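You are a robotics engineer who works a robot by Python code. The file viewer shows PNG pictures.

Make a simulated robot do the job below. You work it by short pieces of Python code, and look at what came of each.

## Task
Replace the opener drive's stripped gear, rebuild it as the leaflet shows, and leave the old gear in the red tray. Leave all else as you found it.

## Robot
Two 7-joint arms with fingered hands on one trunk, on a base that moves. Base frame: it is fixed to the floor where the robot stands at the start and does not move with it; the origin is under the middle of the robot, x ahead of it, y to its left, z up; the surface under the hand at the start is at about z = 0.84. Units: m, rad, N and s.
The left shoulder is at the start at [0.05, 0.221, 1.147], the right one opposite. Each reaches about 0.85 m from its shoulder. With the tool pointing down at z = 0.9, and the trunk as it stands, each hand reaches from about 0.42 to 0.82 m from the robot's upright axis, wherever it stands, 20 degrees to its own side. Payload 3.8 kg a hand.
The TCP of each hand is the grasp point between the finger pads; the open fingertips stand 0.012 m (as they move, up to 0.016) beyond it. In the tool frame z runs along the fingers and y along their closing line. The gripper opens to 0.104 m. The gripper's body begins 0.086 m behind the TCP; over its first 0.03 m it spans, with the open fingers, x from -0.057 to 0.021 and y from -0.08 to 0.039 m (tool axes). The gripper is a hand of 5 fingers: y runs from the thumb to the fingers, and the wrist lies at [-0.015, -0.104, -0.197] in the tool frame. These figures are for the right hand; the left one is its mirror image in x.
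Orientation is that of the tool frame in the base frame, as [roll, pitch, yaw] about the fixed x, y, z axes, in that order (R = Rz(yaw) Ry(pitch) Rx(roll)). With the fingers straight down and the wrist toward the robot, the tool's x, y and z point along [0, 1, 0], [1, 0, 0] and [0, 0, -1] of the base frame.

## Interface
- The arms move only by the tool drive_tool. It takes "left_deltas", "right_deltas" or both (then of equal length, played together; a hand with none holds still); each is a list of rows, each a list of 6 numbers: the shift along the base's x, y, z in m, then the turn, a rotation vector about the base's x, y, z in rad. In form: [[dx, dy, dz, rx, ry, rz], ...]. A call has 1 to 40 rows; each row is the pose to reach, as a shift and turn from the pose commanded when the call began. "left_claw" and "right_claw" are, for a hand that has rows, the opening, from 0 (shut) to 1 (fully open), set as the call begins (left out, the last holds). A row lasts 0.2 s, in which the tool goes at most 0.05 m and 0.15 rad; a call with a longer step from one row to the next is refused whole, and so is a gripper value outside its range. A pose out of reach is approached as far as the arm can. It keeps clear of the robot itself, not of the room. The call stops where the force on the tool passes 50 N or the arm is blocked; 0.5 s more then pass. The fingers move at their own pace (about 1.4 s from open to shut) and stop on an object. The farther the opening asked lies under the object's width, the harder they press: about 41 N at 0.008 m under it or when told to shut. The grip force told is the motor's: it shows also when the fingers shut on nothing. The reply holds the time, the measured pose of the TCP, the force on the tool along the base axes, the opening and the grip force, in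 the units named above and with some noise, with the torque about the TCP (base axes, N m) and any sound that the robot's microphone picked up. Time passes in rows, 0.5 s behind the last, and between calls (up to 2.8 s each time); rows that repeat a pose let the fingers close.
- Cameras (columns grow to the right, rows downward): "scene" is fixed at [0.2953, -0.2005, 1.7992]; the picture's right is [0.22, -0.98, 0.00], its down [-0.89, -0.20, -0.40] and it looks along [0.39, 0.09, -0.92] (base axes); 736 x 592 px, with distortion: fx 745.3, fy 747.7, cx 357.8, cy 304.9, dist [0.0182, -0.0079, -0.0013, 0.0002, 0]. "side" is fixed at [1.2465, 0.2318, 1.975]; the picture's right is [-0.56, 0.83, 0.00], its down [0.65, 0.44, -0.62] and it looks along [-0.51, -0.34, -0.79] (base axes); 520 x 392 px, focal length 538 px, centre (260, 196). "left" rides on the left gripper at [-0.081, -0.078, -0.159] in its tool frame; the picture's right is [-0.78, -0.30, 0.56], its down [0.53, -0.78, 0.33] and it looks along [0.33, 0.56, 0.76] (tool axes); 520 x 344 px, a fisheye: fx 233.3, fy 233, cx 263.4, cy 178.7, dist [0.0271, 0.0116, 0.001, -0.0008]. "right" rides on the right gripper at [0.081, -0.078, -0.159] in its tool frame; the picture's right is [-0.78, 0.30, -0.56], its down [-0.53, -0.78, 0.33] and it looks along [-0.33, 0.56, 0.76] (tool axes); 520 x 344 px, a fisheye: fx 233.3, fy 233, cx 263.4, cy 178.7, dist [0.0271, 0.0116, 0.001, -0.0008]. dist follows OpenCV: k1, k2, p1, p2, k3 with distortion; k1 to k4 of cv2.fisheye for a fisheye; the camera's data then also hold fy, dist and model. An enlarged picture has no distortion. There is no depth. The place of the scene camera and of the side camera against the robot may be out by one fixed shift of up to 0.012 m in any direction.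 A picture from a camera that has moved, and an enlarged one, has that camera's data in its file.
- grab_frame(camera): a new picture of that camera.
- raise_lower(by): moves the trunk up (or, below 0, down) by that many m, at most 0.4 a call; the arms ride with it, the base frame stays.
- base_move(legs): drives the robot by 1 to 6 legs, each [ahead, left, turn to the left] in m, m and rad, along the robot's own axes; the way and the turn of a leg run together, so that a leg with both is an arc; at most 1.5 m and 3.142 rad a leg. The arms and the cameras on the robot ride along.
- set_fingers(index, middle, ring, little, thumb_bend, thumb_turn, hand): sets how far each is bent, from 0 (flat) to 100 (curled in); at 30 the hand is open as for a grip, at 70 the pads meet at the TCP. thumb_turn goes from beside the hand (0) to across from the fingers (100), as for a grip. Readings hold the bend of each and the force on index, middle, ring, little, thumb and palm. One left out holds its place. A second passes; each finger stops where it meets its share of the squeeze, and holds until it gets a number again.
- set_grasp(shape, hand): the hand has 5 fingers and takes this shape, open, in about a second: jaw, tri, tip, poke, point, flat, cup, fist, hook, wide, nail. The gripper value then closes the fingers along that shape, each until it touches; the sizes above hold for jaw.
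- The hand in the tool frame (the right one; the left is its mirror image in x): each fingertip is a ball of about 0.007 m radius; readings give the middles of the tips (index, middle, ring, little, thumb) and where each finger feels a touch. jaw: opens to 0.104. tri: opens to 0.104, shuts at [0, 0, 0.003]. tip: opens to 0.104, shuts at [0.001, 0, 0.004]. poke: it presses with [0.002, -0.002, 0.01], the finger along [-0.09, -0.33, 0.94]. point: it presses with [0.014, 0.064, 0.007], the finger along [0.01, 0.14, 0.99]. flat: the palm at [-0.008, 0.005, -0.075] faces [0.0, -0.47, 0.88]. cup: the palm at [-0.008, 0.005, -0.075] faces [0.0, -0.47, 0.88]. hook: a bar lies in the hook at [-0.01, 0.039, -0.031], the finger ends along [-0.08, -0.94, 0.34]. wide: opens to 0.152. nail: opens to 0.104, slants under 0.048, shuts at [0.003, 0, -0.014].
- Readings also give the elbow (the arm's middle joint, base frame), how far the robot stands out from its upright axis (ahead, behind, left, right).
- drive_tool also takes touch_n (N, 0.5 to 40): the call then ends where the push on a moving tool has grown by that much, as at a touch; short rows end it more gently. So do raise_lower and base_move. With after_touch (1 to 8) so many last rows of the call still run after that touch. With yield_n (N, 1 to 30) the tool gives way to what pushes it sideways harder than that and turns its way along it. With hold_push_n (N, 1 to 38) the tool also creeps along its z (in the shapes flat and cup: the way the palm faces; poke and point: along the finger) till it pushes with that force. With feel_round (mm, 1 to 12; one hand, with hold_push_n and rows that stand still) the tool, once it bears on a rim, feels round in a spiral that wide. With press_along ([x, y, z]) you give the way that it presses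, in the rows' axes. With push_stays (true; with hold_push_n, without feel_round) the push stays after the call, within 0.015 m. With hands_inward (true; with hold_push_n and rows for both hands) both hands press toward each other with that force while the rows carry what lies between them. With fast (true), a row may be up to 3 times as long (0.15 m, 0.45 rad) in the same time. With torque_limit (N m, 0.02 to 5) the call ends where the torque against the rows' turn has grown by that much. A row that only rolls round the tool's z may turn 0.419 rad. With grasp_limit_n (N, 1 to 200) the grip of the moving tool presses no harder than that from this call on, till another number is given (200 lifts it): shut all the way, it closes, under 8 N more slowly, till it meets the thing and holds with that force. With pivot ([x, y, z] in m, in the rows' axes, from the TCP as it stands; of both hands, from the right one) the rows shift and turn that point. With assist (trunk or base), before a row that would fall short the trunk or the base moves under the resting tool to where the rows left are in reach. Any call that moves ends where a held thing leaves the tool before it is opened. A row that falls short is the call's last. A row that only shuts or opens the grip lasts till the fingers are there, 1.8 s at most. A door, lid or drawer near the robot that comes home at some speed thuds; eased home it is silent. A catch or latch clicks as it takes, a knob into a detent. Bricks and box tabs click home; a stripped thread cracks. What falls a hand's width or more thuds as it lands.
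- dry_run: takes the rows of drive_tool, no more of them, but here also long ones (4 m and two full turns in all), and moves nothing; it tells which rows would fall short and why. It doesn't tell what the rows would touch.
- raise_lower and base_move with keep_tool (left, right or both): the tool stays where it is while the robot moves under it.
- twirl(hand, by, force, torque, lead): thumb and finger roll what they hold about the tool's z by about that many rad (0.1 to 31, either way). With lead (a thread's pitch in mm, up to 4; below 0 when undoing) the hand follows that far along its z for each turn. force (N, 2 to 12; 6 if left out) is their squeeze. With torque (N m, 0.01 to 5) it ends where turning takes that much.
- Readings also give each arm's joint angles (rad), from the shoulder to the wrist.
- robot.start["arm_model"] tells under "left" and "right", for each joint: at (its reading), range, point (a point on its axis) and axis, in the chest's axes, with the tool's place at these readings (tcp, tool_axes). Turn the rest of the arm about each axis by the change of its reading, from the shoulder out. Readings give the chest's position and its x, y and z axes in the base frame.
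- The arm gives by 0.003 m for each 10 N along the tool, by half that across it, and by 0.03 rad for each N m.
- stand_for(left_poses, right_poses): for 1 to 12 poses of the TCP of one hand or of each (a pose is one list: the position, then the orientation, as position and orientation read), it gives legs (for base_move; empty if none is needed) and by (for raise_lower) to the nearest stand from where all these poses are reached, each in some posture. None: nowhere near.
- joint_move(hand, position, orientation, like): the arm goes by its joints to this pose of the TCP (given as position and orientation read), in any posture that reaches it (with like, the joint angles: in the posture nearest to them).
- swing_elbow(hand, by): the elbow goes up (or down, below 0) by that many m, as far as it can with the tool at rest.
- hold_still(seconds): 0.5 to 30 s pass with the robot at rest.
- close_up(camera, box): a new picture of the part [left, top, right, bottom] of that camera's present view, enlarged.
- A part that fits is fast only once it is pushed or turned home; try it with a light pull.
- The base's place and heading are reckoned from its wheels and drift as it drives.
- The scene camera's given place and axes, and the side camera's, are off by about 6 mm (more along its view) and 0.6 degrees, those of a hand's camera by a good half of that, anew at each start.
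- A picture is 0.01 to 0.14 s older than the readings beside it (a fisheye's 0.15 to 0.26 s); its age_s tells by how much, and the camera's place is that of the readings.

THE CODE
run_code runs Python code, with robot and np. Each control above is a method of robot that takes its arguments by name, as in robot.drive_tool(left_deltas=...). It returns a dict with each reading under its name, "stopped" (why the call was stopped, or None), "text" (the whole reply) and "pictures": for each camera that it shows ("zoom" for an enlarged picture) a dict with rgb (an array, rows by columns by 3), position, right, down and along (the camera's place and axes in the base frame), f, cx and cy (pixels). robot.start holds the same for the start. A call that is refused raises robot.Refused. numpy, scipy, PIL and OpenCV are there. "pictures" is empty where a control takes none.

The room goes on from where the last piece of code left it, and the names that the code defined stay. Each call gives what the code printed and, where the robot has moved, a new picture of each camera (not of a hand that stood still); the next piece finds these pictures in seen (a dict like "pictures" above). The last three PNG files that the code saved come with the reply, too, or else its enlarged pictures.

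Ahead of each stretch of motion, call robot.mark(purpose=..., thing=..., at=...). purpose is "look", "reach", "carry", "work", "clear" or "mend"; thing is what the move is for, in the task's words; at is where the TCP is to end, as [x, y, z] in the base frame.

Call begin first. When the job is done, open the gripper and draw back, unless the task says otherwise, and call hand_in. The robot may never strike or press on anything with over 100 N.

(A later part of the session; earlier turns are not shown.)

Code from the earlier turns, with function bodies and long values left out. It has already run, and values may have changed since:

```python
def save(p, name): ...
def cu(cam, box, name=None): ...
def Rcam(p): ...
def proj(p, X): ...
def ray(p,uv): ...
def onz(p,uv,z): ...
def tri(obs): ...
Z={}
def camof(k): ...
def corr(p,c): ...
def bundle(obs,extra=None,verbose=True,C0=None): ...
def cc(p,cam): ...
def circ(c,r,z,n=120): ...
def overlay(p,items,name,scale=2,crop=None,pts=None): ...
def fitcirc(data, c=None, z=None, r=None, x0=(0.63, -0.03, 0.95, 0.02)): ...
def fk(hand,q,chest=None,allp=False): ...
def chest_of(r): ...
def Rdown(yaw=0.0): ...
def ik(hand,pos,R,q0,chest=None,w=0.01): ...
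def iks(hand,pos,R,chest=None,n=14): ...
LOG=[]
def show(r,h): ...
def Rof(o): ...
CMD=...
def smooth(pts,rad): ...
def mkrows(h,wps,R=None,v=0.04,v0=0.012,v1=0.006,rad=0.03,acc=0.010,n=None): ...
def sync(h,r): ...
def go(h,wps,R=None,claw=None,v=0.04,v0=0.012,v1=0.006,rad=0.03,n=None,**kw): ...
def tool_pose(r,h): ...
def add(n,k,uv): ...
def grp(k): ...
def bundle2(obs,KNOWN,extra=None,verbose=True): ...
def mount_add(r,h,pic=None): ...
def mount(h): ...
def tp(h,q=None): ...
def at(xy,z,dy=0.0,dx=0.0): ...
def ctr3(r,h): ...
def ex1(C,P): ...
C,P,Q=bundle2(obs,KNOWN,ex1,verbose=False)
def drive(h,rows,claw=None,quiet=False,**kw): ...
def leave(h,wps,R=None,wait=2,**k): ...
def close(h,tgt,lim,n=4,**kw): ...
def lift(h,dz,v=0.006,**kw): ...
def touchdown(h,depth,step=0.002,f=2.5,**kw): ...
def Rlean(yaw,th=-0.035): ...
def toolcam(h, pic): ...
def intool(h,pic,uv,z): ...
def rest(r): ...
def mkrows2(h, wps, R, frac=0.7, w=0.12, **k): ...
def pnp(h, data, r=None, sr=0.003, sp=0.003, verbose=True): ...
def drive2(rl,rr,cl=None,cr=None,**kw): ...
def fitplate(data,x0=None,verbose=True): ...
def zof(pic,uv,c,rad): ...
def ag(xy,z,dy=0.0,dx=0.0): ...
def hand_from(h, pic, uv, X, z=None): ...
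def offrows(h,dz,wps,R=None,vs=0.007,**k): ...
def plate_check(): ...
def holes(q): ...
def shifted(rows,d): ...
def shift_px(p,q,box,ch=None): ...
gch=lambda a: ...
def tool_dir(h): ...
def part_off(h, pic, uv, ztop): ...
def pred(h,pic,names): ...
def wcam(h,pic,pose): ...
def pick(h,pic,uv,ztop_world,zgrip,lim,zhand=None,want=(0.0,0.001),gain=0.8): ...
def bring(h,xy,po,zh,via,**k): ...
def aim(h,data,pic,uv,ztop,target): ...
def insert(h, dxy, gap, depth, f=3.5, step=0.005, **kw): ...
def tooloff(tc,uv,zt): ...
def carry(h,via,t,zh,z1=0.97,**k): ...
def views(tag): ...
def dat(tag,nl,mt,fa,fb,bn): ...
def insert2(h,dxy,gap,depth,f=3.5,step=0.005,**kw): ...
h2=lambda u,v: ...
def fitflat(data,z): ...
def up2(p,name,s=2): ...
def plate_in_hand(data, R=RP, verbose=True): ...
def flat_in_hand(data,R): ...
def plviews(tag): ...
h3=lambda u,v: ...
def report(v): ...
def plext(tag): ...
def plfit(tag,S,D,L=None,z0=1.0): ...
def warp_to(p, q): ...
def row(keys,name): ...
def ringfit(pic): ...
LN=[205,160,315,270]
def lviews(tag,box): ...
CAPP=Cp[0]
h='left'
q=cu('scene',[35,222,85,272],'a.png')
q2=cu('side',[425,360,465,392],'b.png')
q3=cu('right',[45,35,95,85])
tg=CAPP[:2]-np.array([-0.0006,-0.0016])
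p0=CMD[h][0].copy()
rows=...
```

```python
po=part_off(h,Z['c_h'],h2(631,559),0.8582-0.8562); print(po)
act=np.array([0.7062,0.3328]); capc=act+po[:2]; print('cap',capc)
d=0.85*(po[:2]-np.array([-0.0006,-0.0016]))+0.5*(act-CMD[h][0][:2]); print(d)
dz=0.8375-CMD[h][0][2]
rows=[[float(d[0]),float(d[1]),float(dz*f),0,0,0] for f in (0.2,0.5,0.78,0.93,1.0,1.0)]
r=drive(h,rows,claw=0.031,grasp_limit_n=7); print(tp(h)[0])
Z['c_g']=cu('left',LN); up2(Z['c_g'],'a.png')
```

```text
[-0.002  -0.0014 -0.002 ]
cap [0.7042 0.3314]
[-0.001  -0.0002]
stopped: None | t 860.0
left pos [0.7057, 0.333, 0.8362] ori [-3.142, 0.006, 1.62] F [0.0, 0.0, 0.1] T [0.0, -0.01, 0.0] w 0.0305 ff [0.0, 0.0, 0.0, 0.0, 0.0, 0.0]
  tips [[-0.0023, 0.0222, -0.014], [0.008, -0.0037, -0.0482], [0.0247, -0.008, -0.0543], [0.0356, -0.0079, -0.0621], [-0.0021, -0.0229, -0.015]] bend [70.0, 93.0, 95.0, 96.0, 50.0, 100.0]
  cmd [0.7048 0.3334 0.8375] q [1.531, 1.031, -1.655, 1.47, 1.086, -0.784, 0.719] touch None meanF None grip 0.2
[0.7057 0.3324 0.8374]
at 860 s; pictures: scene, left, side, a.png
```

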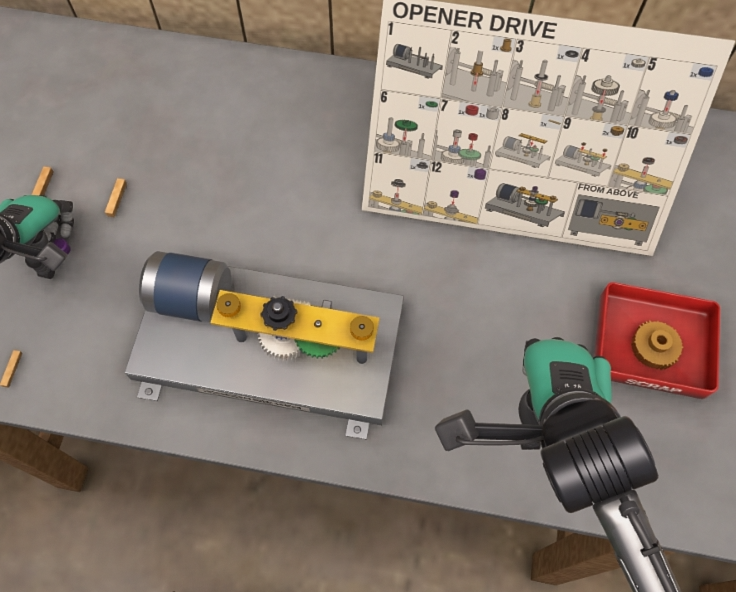

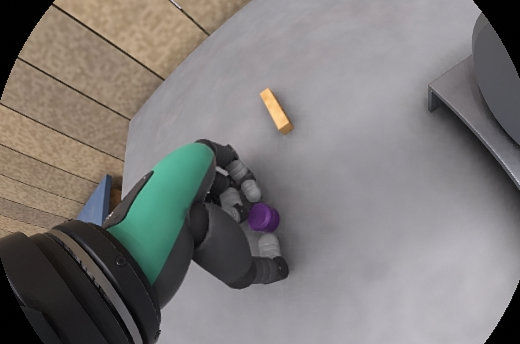

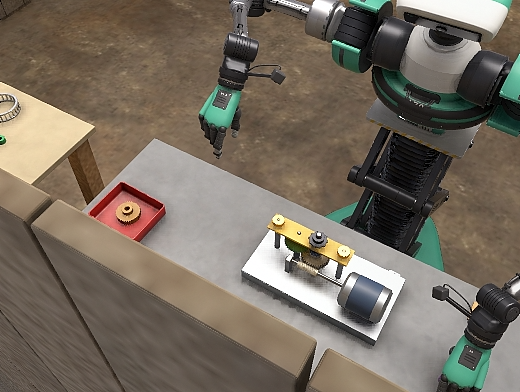

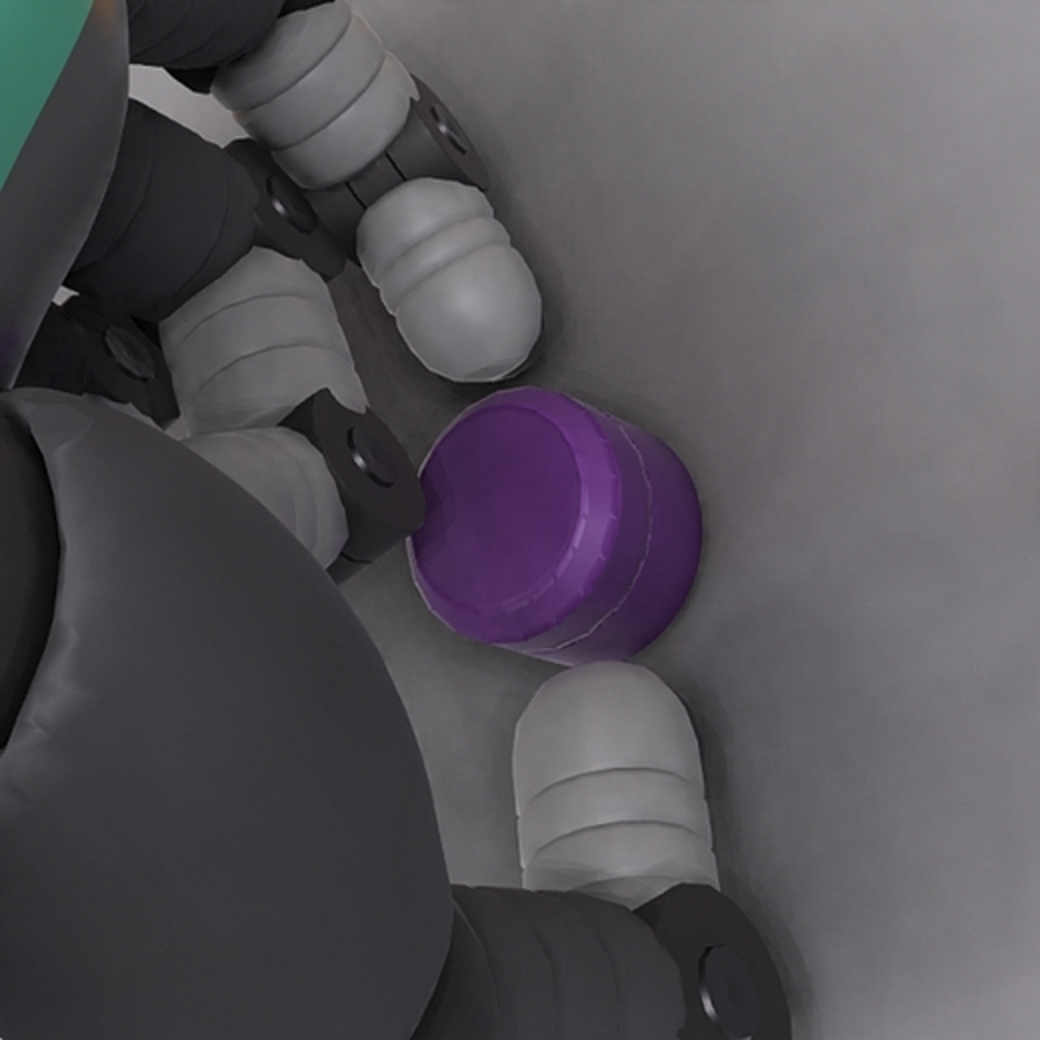

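```python
print(part_off(h,Z['c_g'],h2(499,507),0.8368-0.8562))
r=drive(h,[[0,0,0,0,0,0]]*2,claw=0.0,grasp_limit_n=7.5); print(tp(h)[0])
Z['c_g2']=cu('left',LN); up2(Z['c_g2'],'a.png')
```

```text
[-0.0012 -0.0013  0.0194]
stopped: None | t 861.5
left pos [0.7059, 0.333, 0.8366] ori [3.14, 0.006, 1.62] F [0.1, 0.2, 0.7] T [-0.01, -0.02, -0.01] w 0.0174 ff [7.4, 0.0, 0.1, 0.0, 7.4, 0.1]
  tips [[-0.0028, 0.0162, -0.013], [0.0079, -0.0032, -0.0536], [0.0244, -0.0079, -0.0611], [0.0358, -0.0081, -0.0668], [-0.0031, -0.0183, -0.0146]] bend [73.0, 98.0, 99.0, 100.0, 50.0, 100.0]
  cmd [0.7048 0.3334 0.8375] q [1.531, 1.03, -1.655, 1.47, 1.084, -0.784, 0.719] touch [[-0.0014, 0.0107, -0.0113], None, None, None, [-0.0029, -0.012, -0.0139]] meanF [0.16, 0.07, 0.23] grip 8.2
[0.706  0.3323 0.8378]
at 862 s; pictures: scene, left, side, a.png
```

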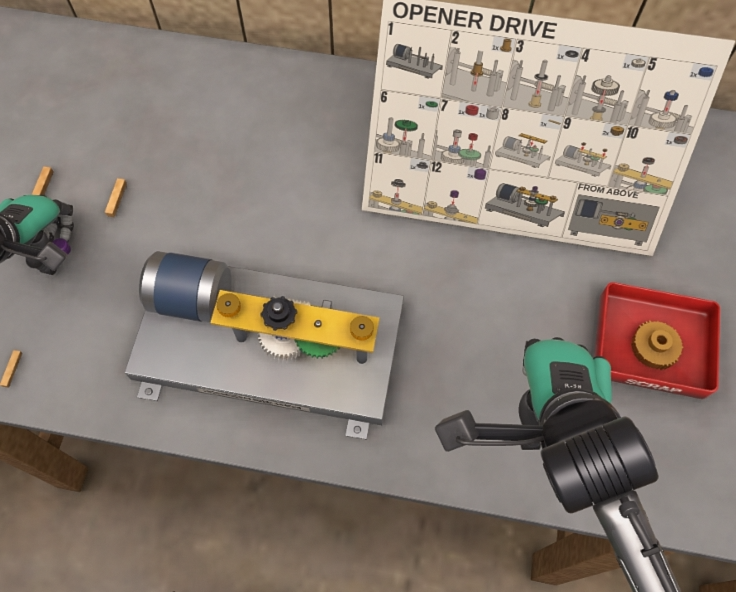

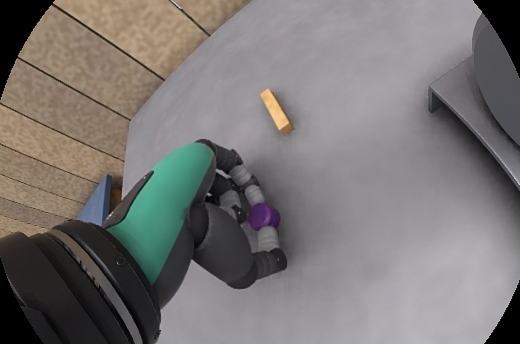

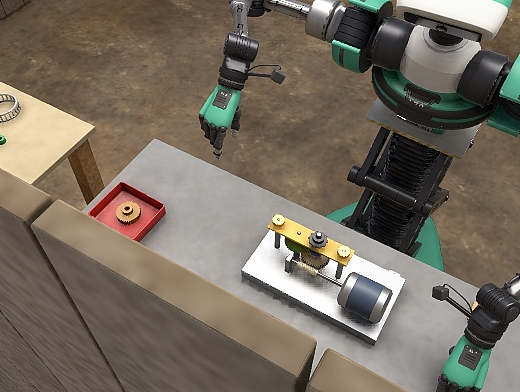

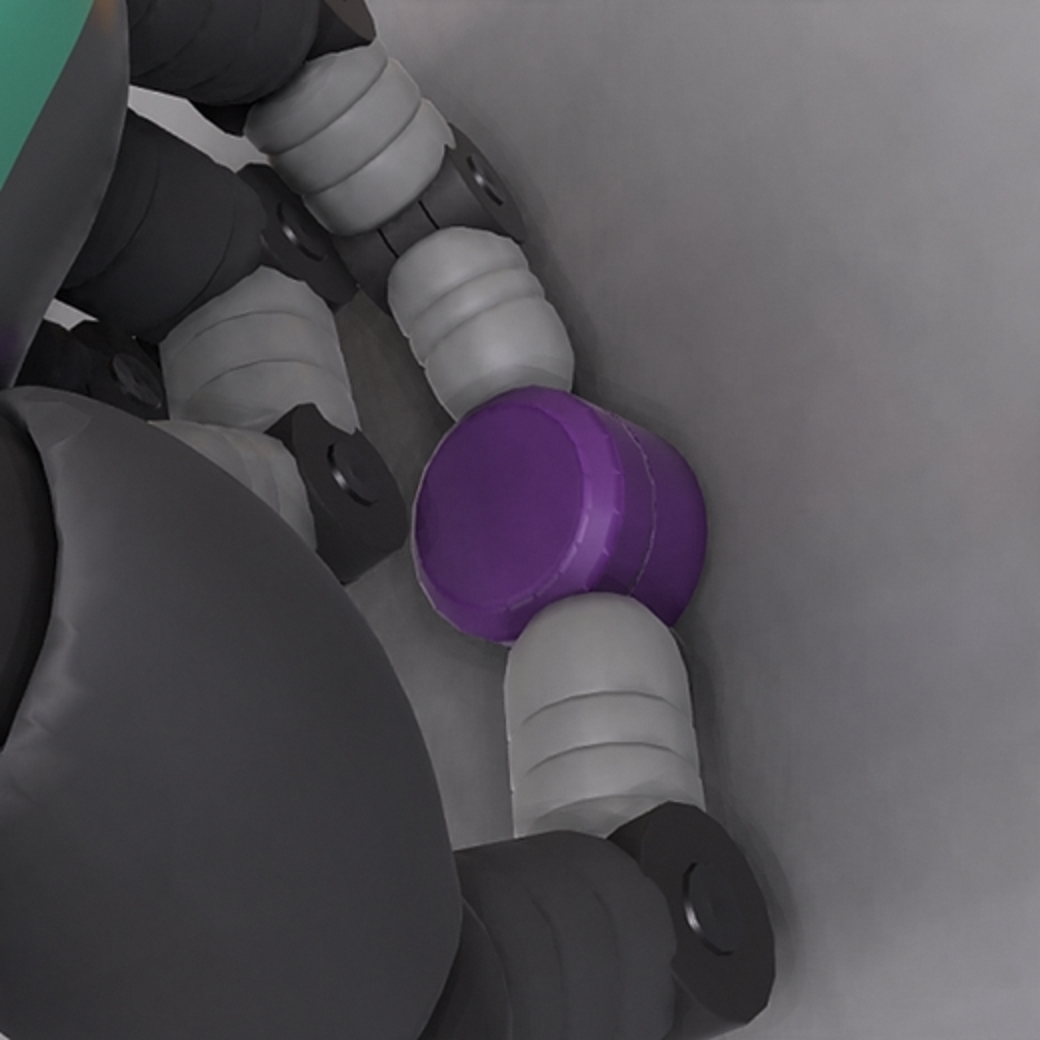

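```python
robot.mark(purpose='carry',thing='purple cap',at=[0.6282,-0.0255,0.990])
r=lift(h,0.014,v=0.007,grasp_limit_n=7.5)
Z['c_l']=cu('left',LN); up2(Z['c_l'],'a.png'); print(tp(h)[0])
```

```text
stopped: None | t 862.7
left pos [0.7048, 0.3325, 0.8513] ori [3.141, 0.006, 1.622] F [-1.2, 0.3, -0.9] T [0.0, 0.01, -0.02] w 0.017 ff [7.6, 0.0, 0.1, 0.1, 7.6, 0.0]
  tips [[-0.0028, 0.0162, -0.013], [0.0085, -0.0021, -0.0589], [0.0248, -0.0057, -0.0646], [0.037, -0.0045, -0.0709], [-0.0026, -0.0175, -0.0153]] bend [73.0, 100.0, 100.0, 100.0, 50.0, 100.0]
  cmd [0.7048 0.3334 0.8515] q [1.548, 1.044, -1.641, 1.489, 1.098, -0.815, 0.709] touch [[-0.0015, 0.0103, -0.0119], None, None, None, [-0.0037, -0.012, -0.0133]] meanF None grip 7.6
[0.7049 0.3333 0.8519]
at 863 s; pictures: scene, left, side, a.png
```

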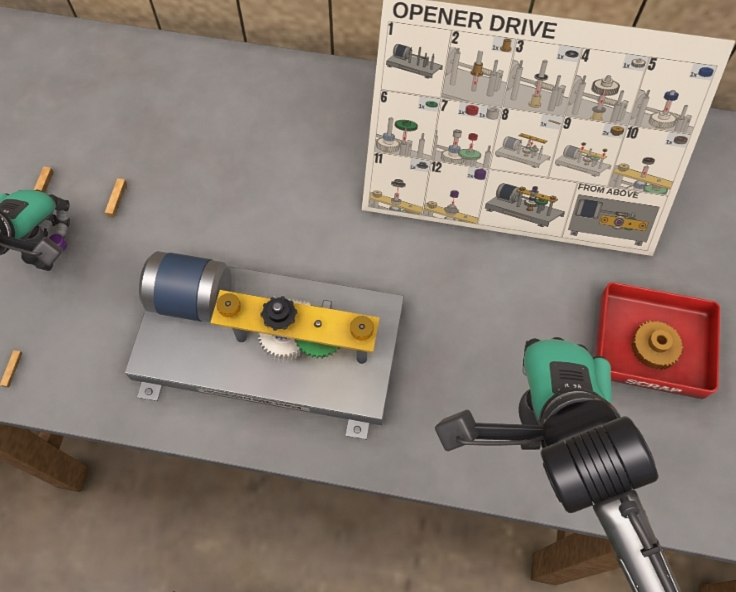

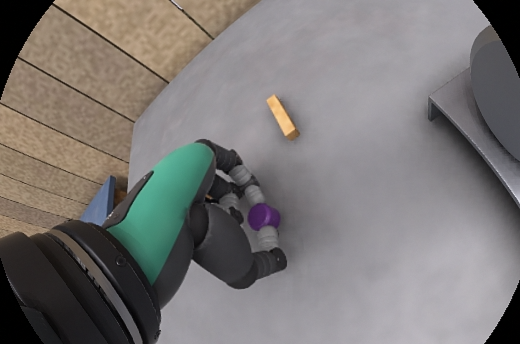

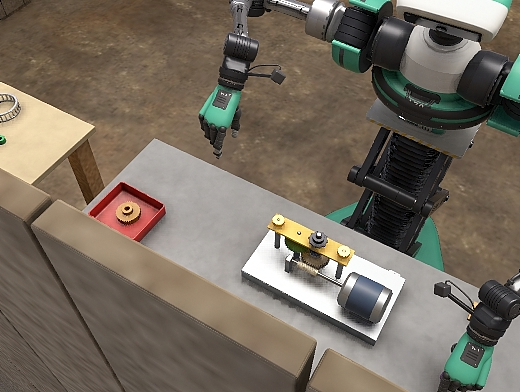

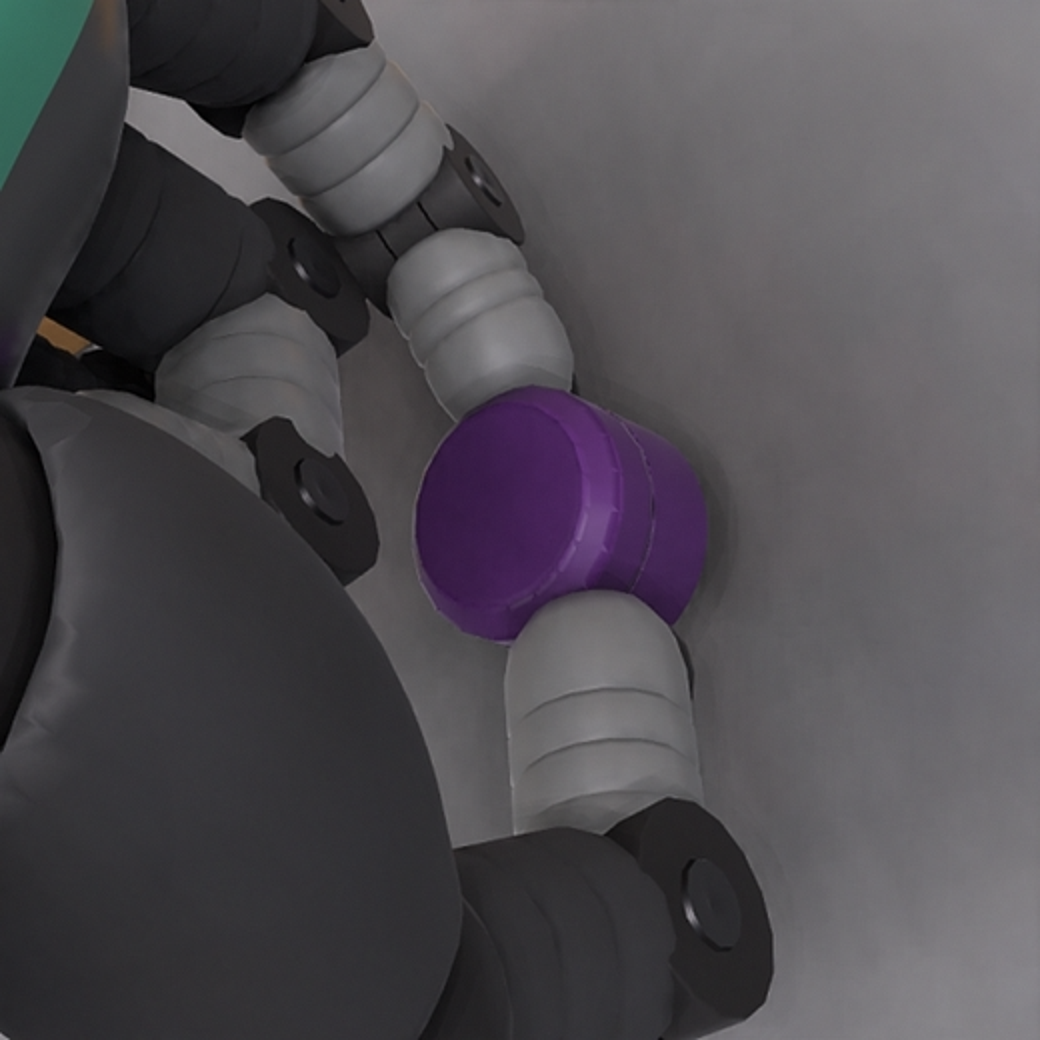

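```python
po=part_off(h,Z['c_l'],h2(501,505),-0.0192); print(po)
tgt=np.array([0.6266,-0.0268])-po[:2]; print(tgt)
p0=CMD[h][0].copy()
rows=mkrows(h,[np.array([p0[0],p0[1],0.985]),np.array([0.648,0.07,1.02]),at(tgt,1.02),at(tgt,0.9995)],v=0.036,v0=0.007,v1=0.002,acc=0.008,rad=[0.06,0.06,0.015])
print(np.round(np.array(rows)[-8:,:3]+p0,4))
r=drive(h,rows+[rows[-1]],grasp_limit_n=7.5); print(tp(h)[0])
lviews('cp',LN)
```

```text
[-0.0011 -0.0014  0.0192]
[ 0.6277 -0.0254]
[[ 0.6601  0.126   1.0125]
 [ 0.6528  0.0924  1.0164]
 [ 0.6456  0.0587  1.019 ]
 [ 0.6385  0.0255  1.02  ]
 [ 0.6327 -0.0017  1.02  ]
 [ 0.6286 -0.021   1.0169]
 [ 0.6277 -0.0254  1.0051]
 [ 0.6277 -0.0254  0.9995]]
stopped: None | t 866.9
left pos [0.6274, -0.0255, 0.9986] ori [-3.141, 0.006, 1.622] F [-0.6, -0.8, -0.4] T [-0.02, 0.0, 0.03] w 0.017 ff [7.2, 0.0, 0.0, 0.0, 7.3, 0.0]
  tips [[-0.0028, 0.0162, -0.013], [0.0085, -0.0021, -0.0589], [0.0255, -0.004, -0.066], [0.037, -0.0045, -0.0709], [-0.0026, -0.0175, -0.0153]] bend [73.0, 100.0, 100.0, 100.0, 50.0, 100.0]
  cmd [ 0.6277 -0.0254  0.9995] q [1.82, 0.356, -1.571, 1.669, 1.047, -1.466, 1.391] touch [[-0.0016, 0.0108, -0.0119], None, None, None, [-0.0031, -0.0118, -0.0132]] meanF None grip 7.6
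[ 0.6262 -0.0258  0.9991]
{'MT': [319.8, 268.5], 'NL': [141.1, 416.0]}
{'ID': [91.6, 317.2], 'NR': [250.7, 208.9]}
{'FRa': [158.7, 250.7], 'FRb': [237.8, 221.5], 'BNR': [250.7, 138.8]}
at 867 s; pictures: scene, left, side, c.png, a.png, b.png
```

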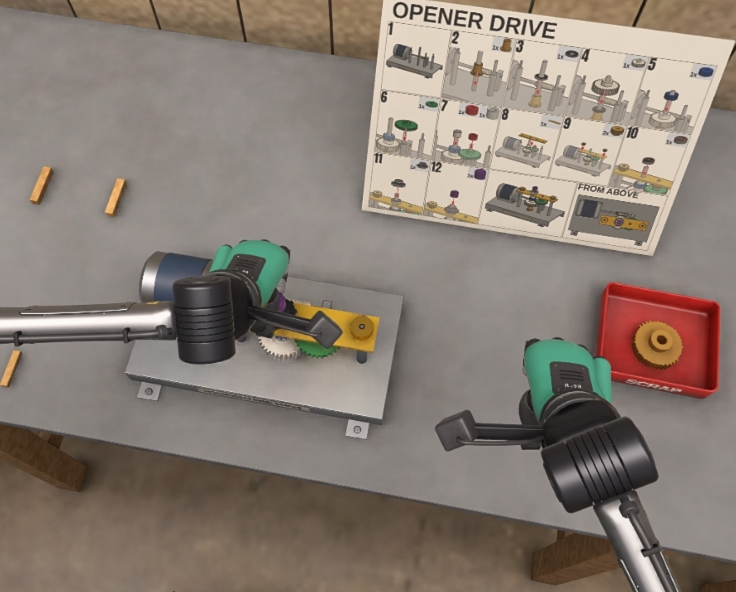

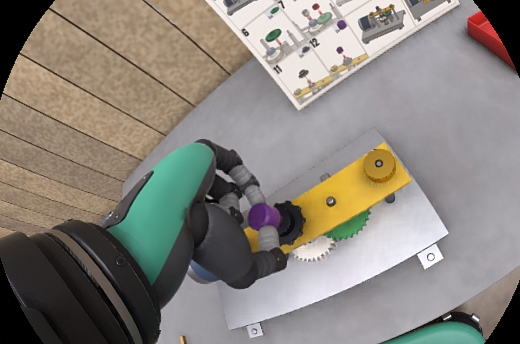

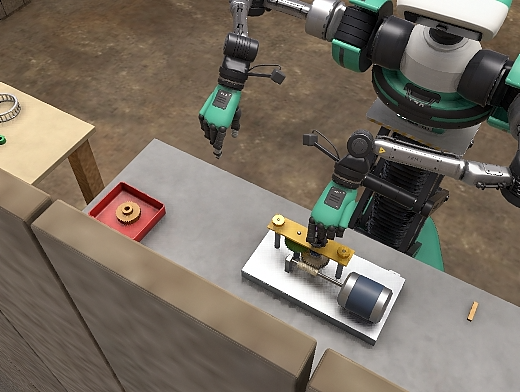

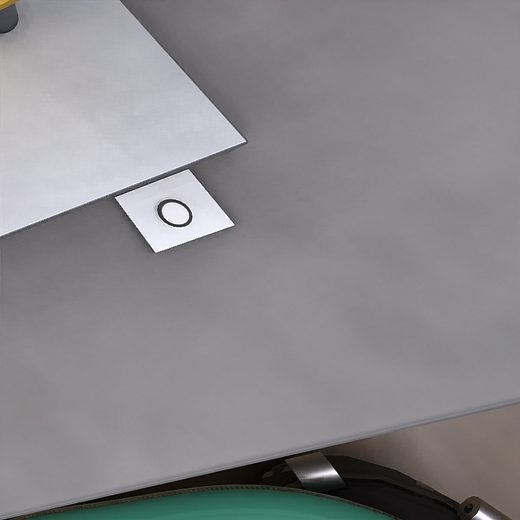

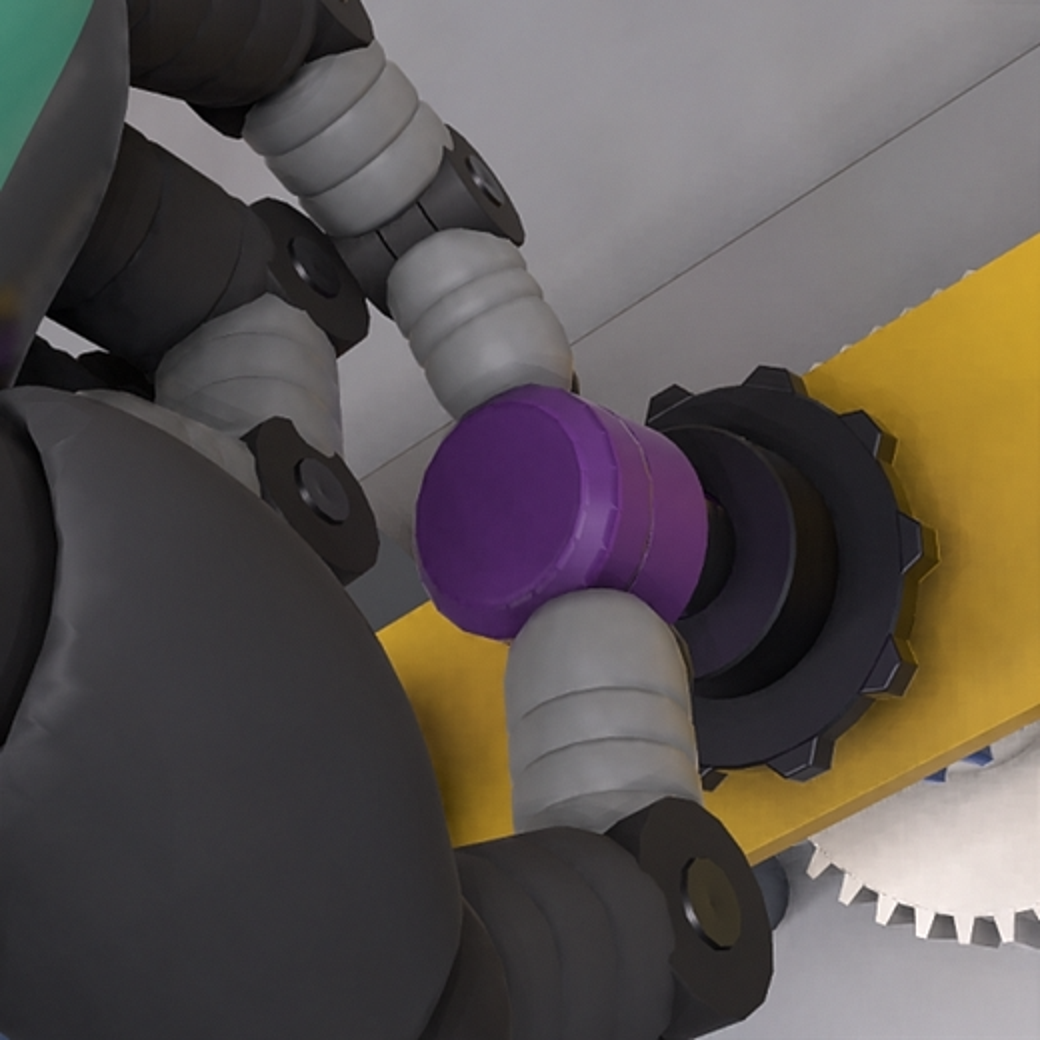

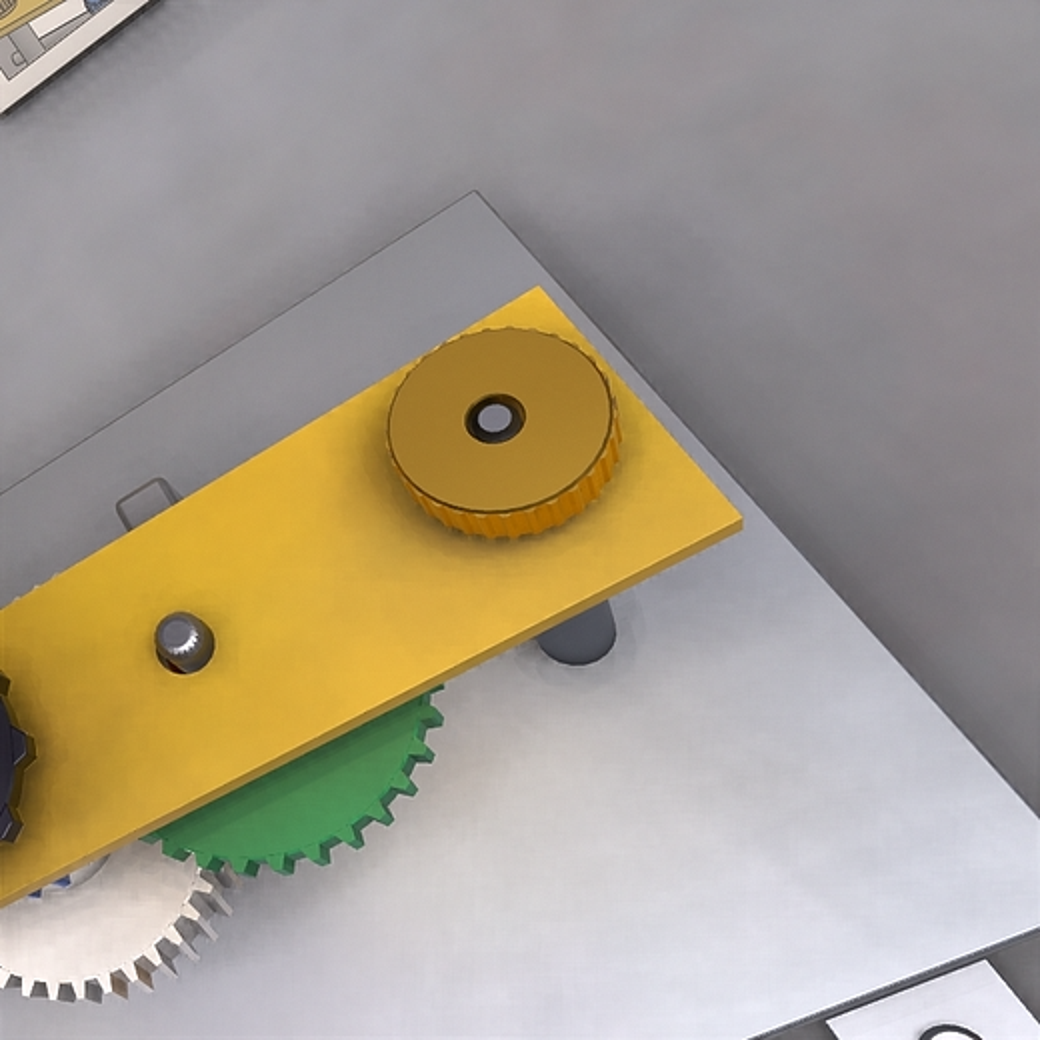

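```python
data=[(Z['cpb'],P['ID'],h2(178,630)),(Z['cpb'],P['NR'],h2(494,418)),(Z['cpb'],P['BFR'],h2(475,190)),
      (Z['cpc'],P['FRa'],(155.5,252)),(Z['cpc'],P['FRb'],(234.5,225)),(Z['cpc'],P['BNR'],(247,141.5))]
d,pp=aim(h,data,Z['cpa'],h2(501,503),-0.0192,P['MT'])
q3=cu('right',[50,35,90,75]); up2(q3,'c.png'); Z['cpr']=q3
```

```text
pnp pos [ 0.6269 -0.026   0.9988] d [-0.0008 -0.0007 -0.0007 -0.0028 -0.0043  0.0031] res [-0.5  1.8  0.4 -0.1  0.4 -0.2 -0.3  0.6 -0.1 -1.3  0.4 -0.8]
part [ 0.6259 -0.0275  1.018 ] correction [ 0.0017 -0.0004]
at 867 s; pictures: c.png
```

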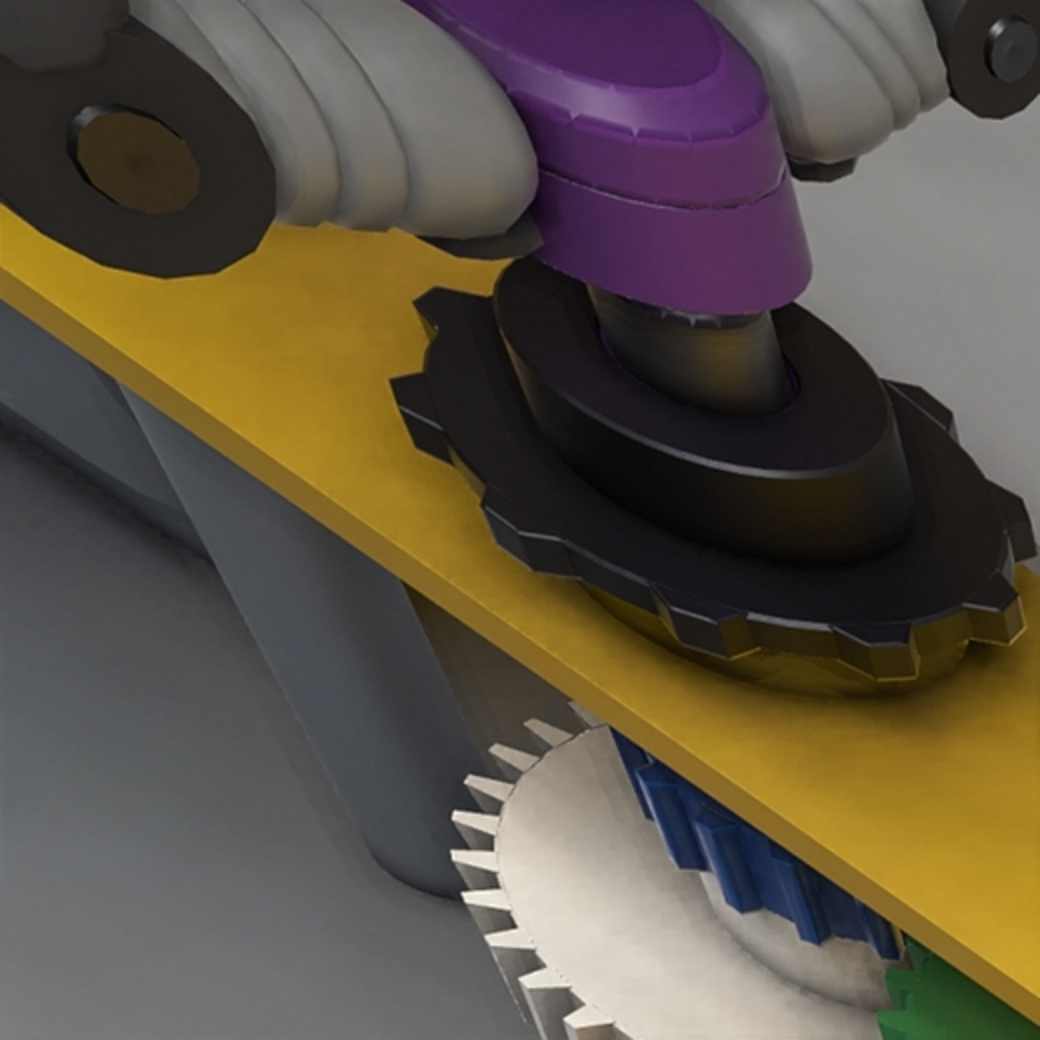

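```python
r=insert2(h,np.array([0.0012,-0.0003]),0.005,0.016,f=3.0,grasp_limit_n=7.5); print(tp(h)[0])
Z['c_i']=cu('left',LN); up2(Z['c_i'],'a.png')
q3=cu('right',[50,35,90,75]); up2(q3,'c.png')
```

```text
stopped: stopped in row 7 (left hand): the force on the tool changed by as much as was asked; the commanded pose now lies on the row's line, as far along as the tool got | t 868.8
left pos [0.6291, -0.0267, 0.9933] ori [3.141, 0.004, 1.621] F [-0.2, -0.5, -0.7] T [0.0, 0.02, -0.03] w 0.0171 ff [7.6, 0.0, 0.0, 0.0, 8.2, 0.0]
  tips [[-0.0032, 0.0153, -0.0139], [0.0085, -0.0021, -0.0589], [0.0255, -0.004, -0.066], [0.037, -0.0045, -0.0709], [-0.002, -0.0168, -0.0148]] bend [73.0, 100.0, 100.0, 100.0, 50.0, 100.0]
  cmd [ 0.6289 -0.0257  0.9933] q [1.806, 0.353, -1.576, 1.665, 1.031, -1.457, 1.395] touch [[-0.0017, 0.0115, -0.0132], None, None, None, [-0.0024, -0.0114, -0.0144]] meanF None grip 7.4
[ 0.6283 -0.0268  0.9929]
at 869 s; pictures: scene, left, side, a.png, c.png
```

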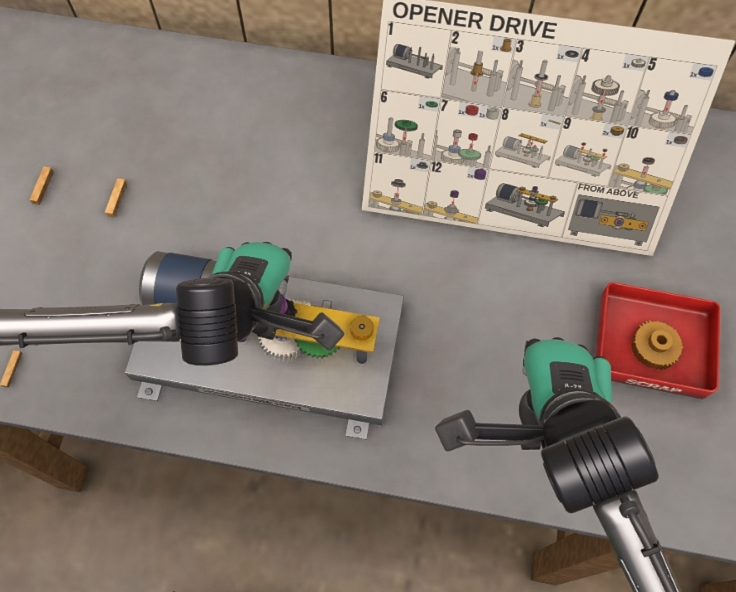

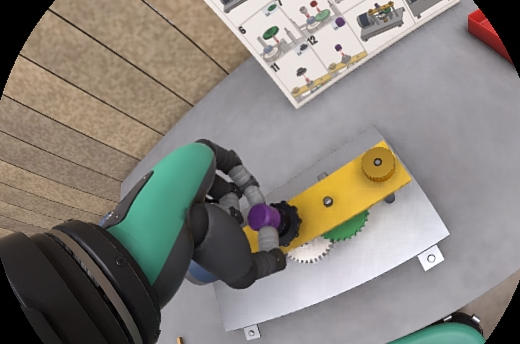

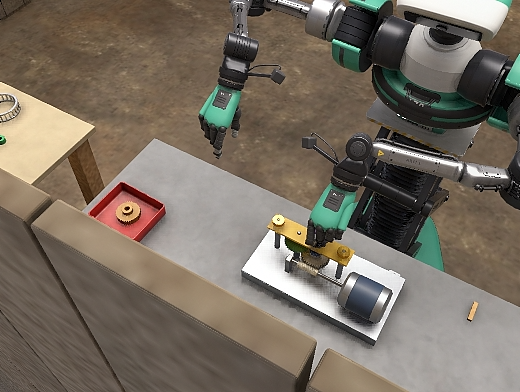

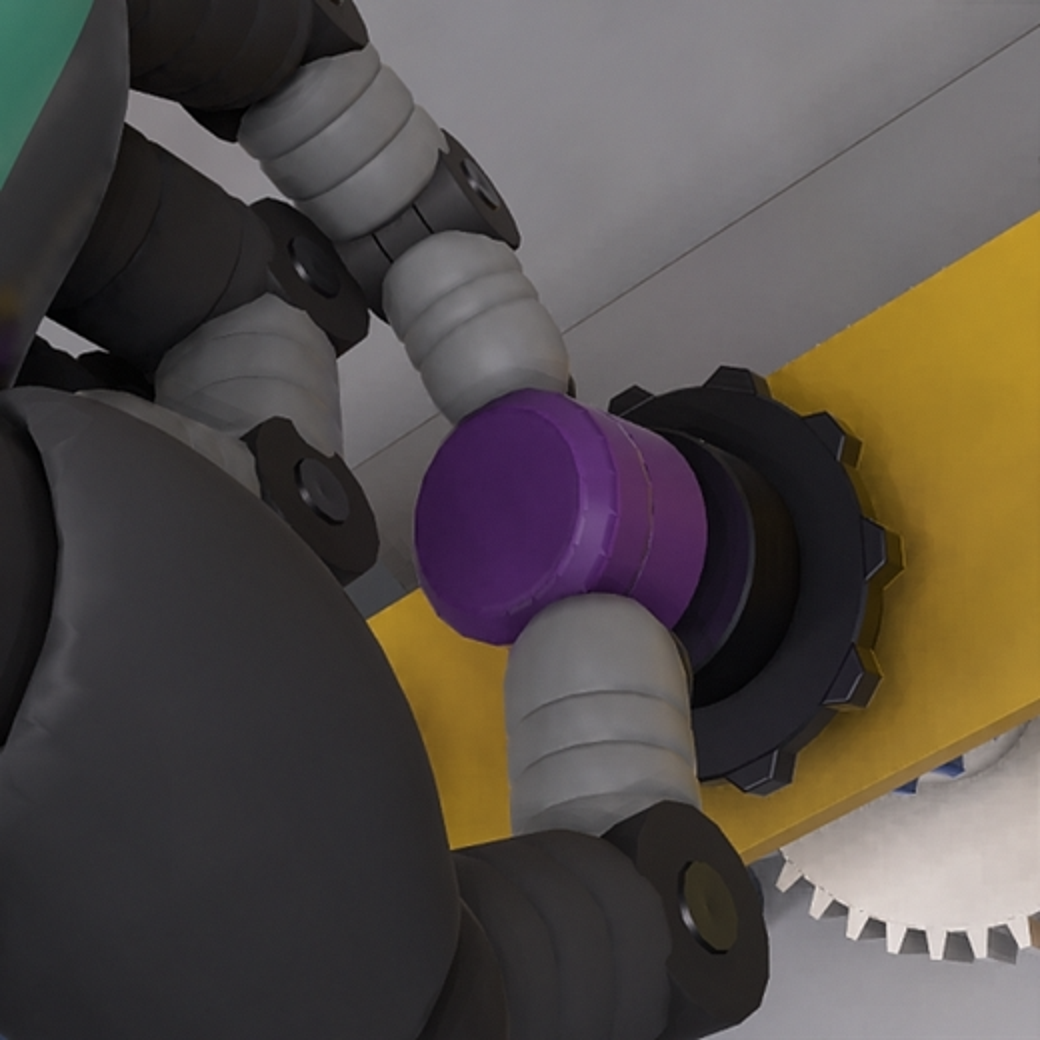

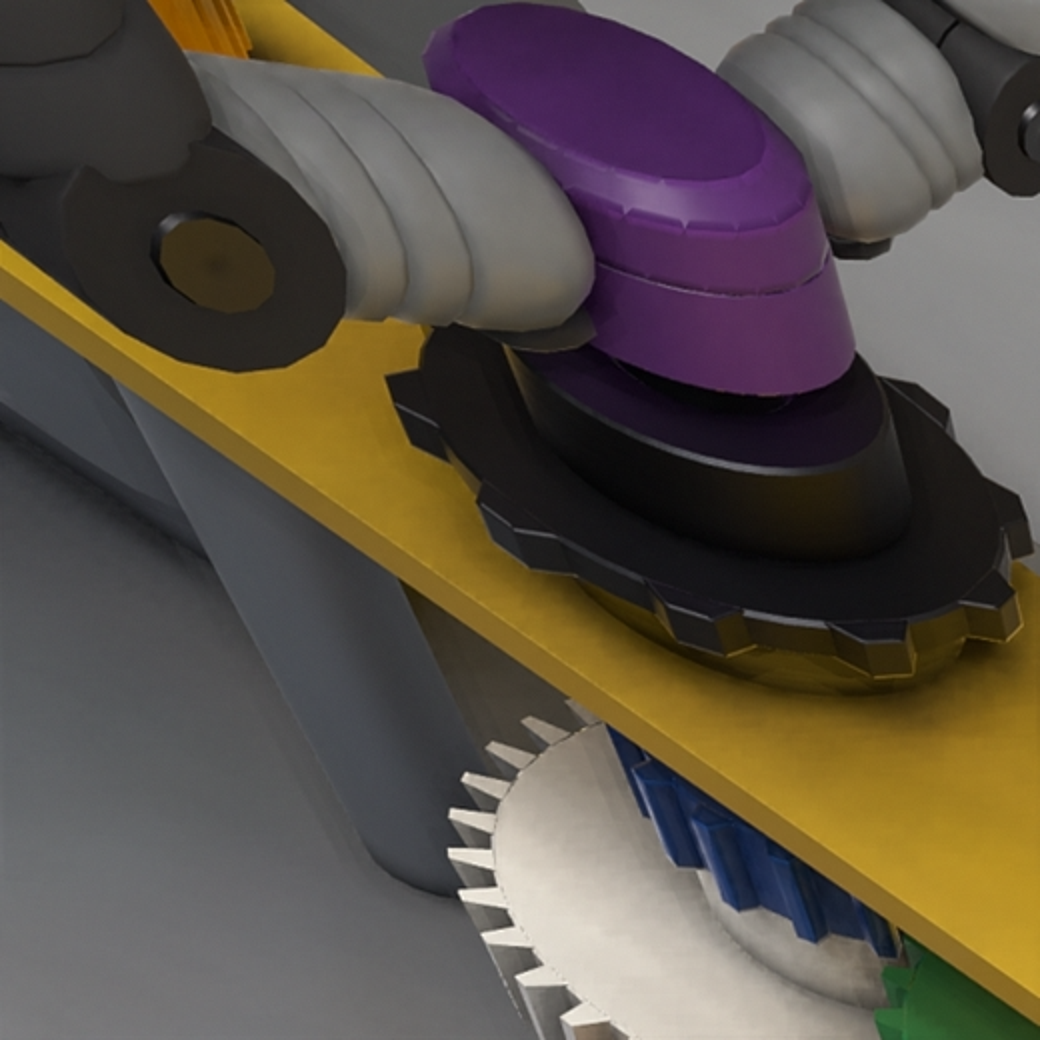

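```python
lviews('cq',LN)
```

```text
{'MT': [302.9, 268.6], 'NL': [122.5, 419.6]}
{'ID': [85.7, 315.9], 'NR': [248.8, 204.0]}
{'FRa': [161.8, 255.0], 'FRb': [243.0, 225.3], 'BNR': [256.6, 140.7]}
at 869 s; pictures: c.png, a.png, b.png
```

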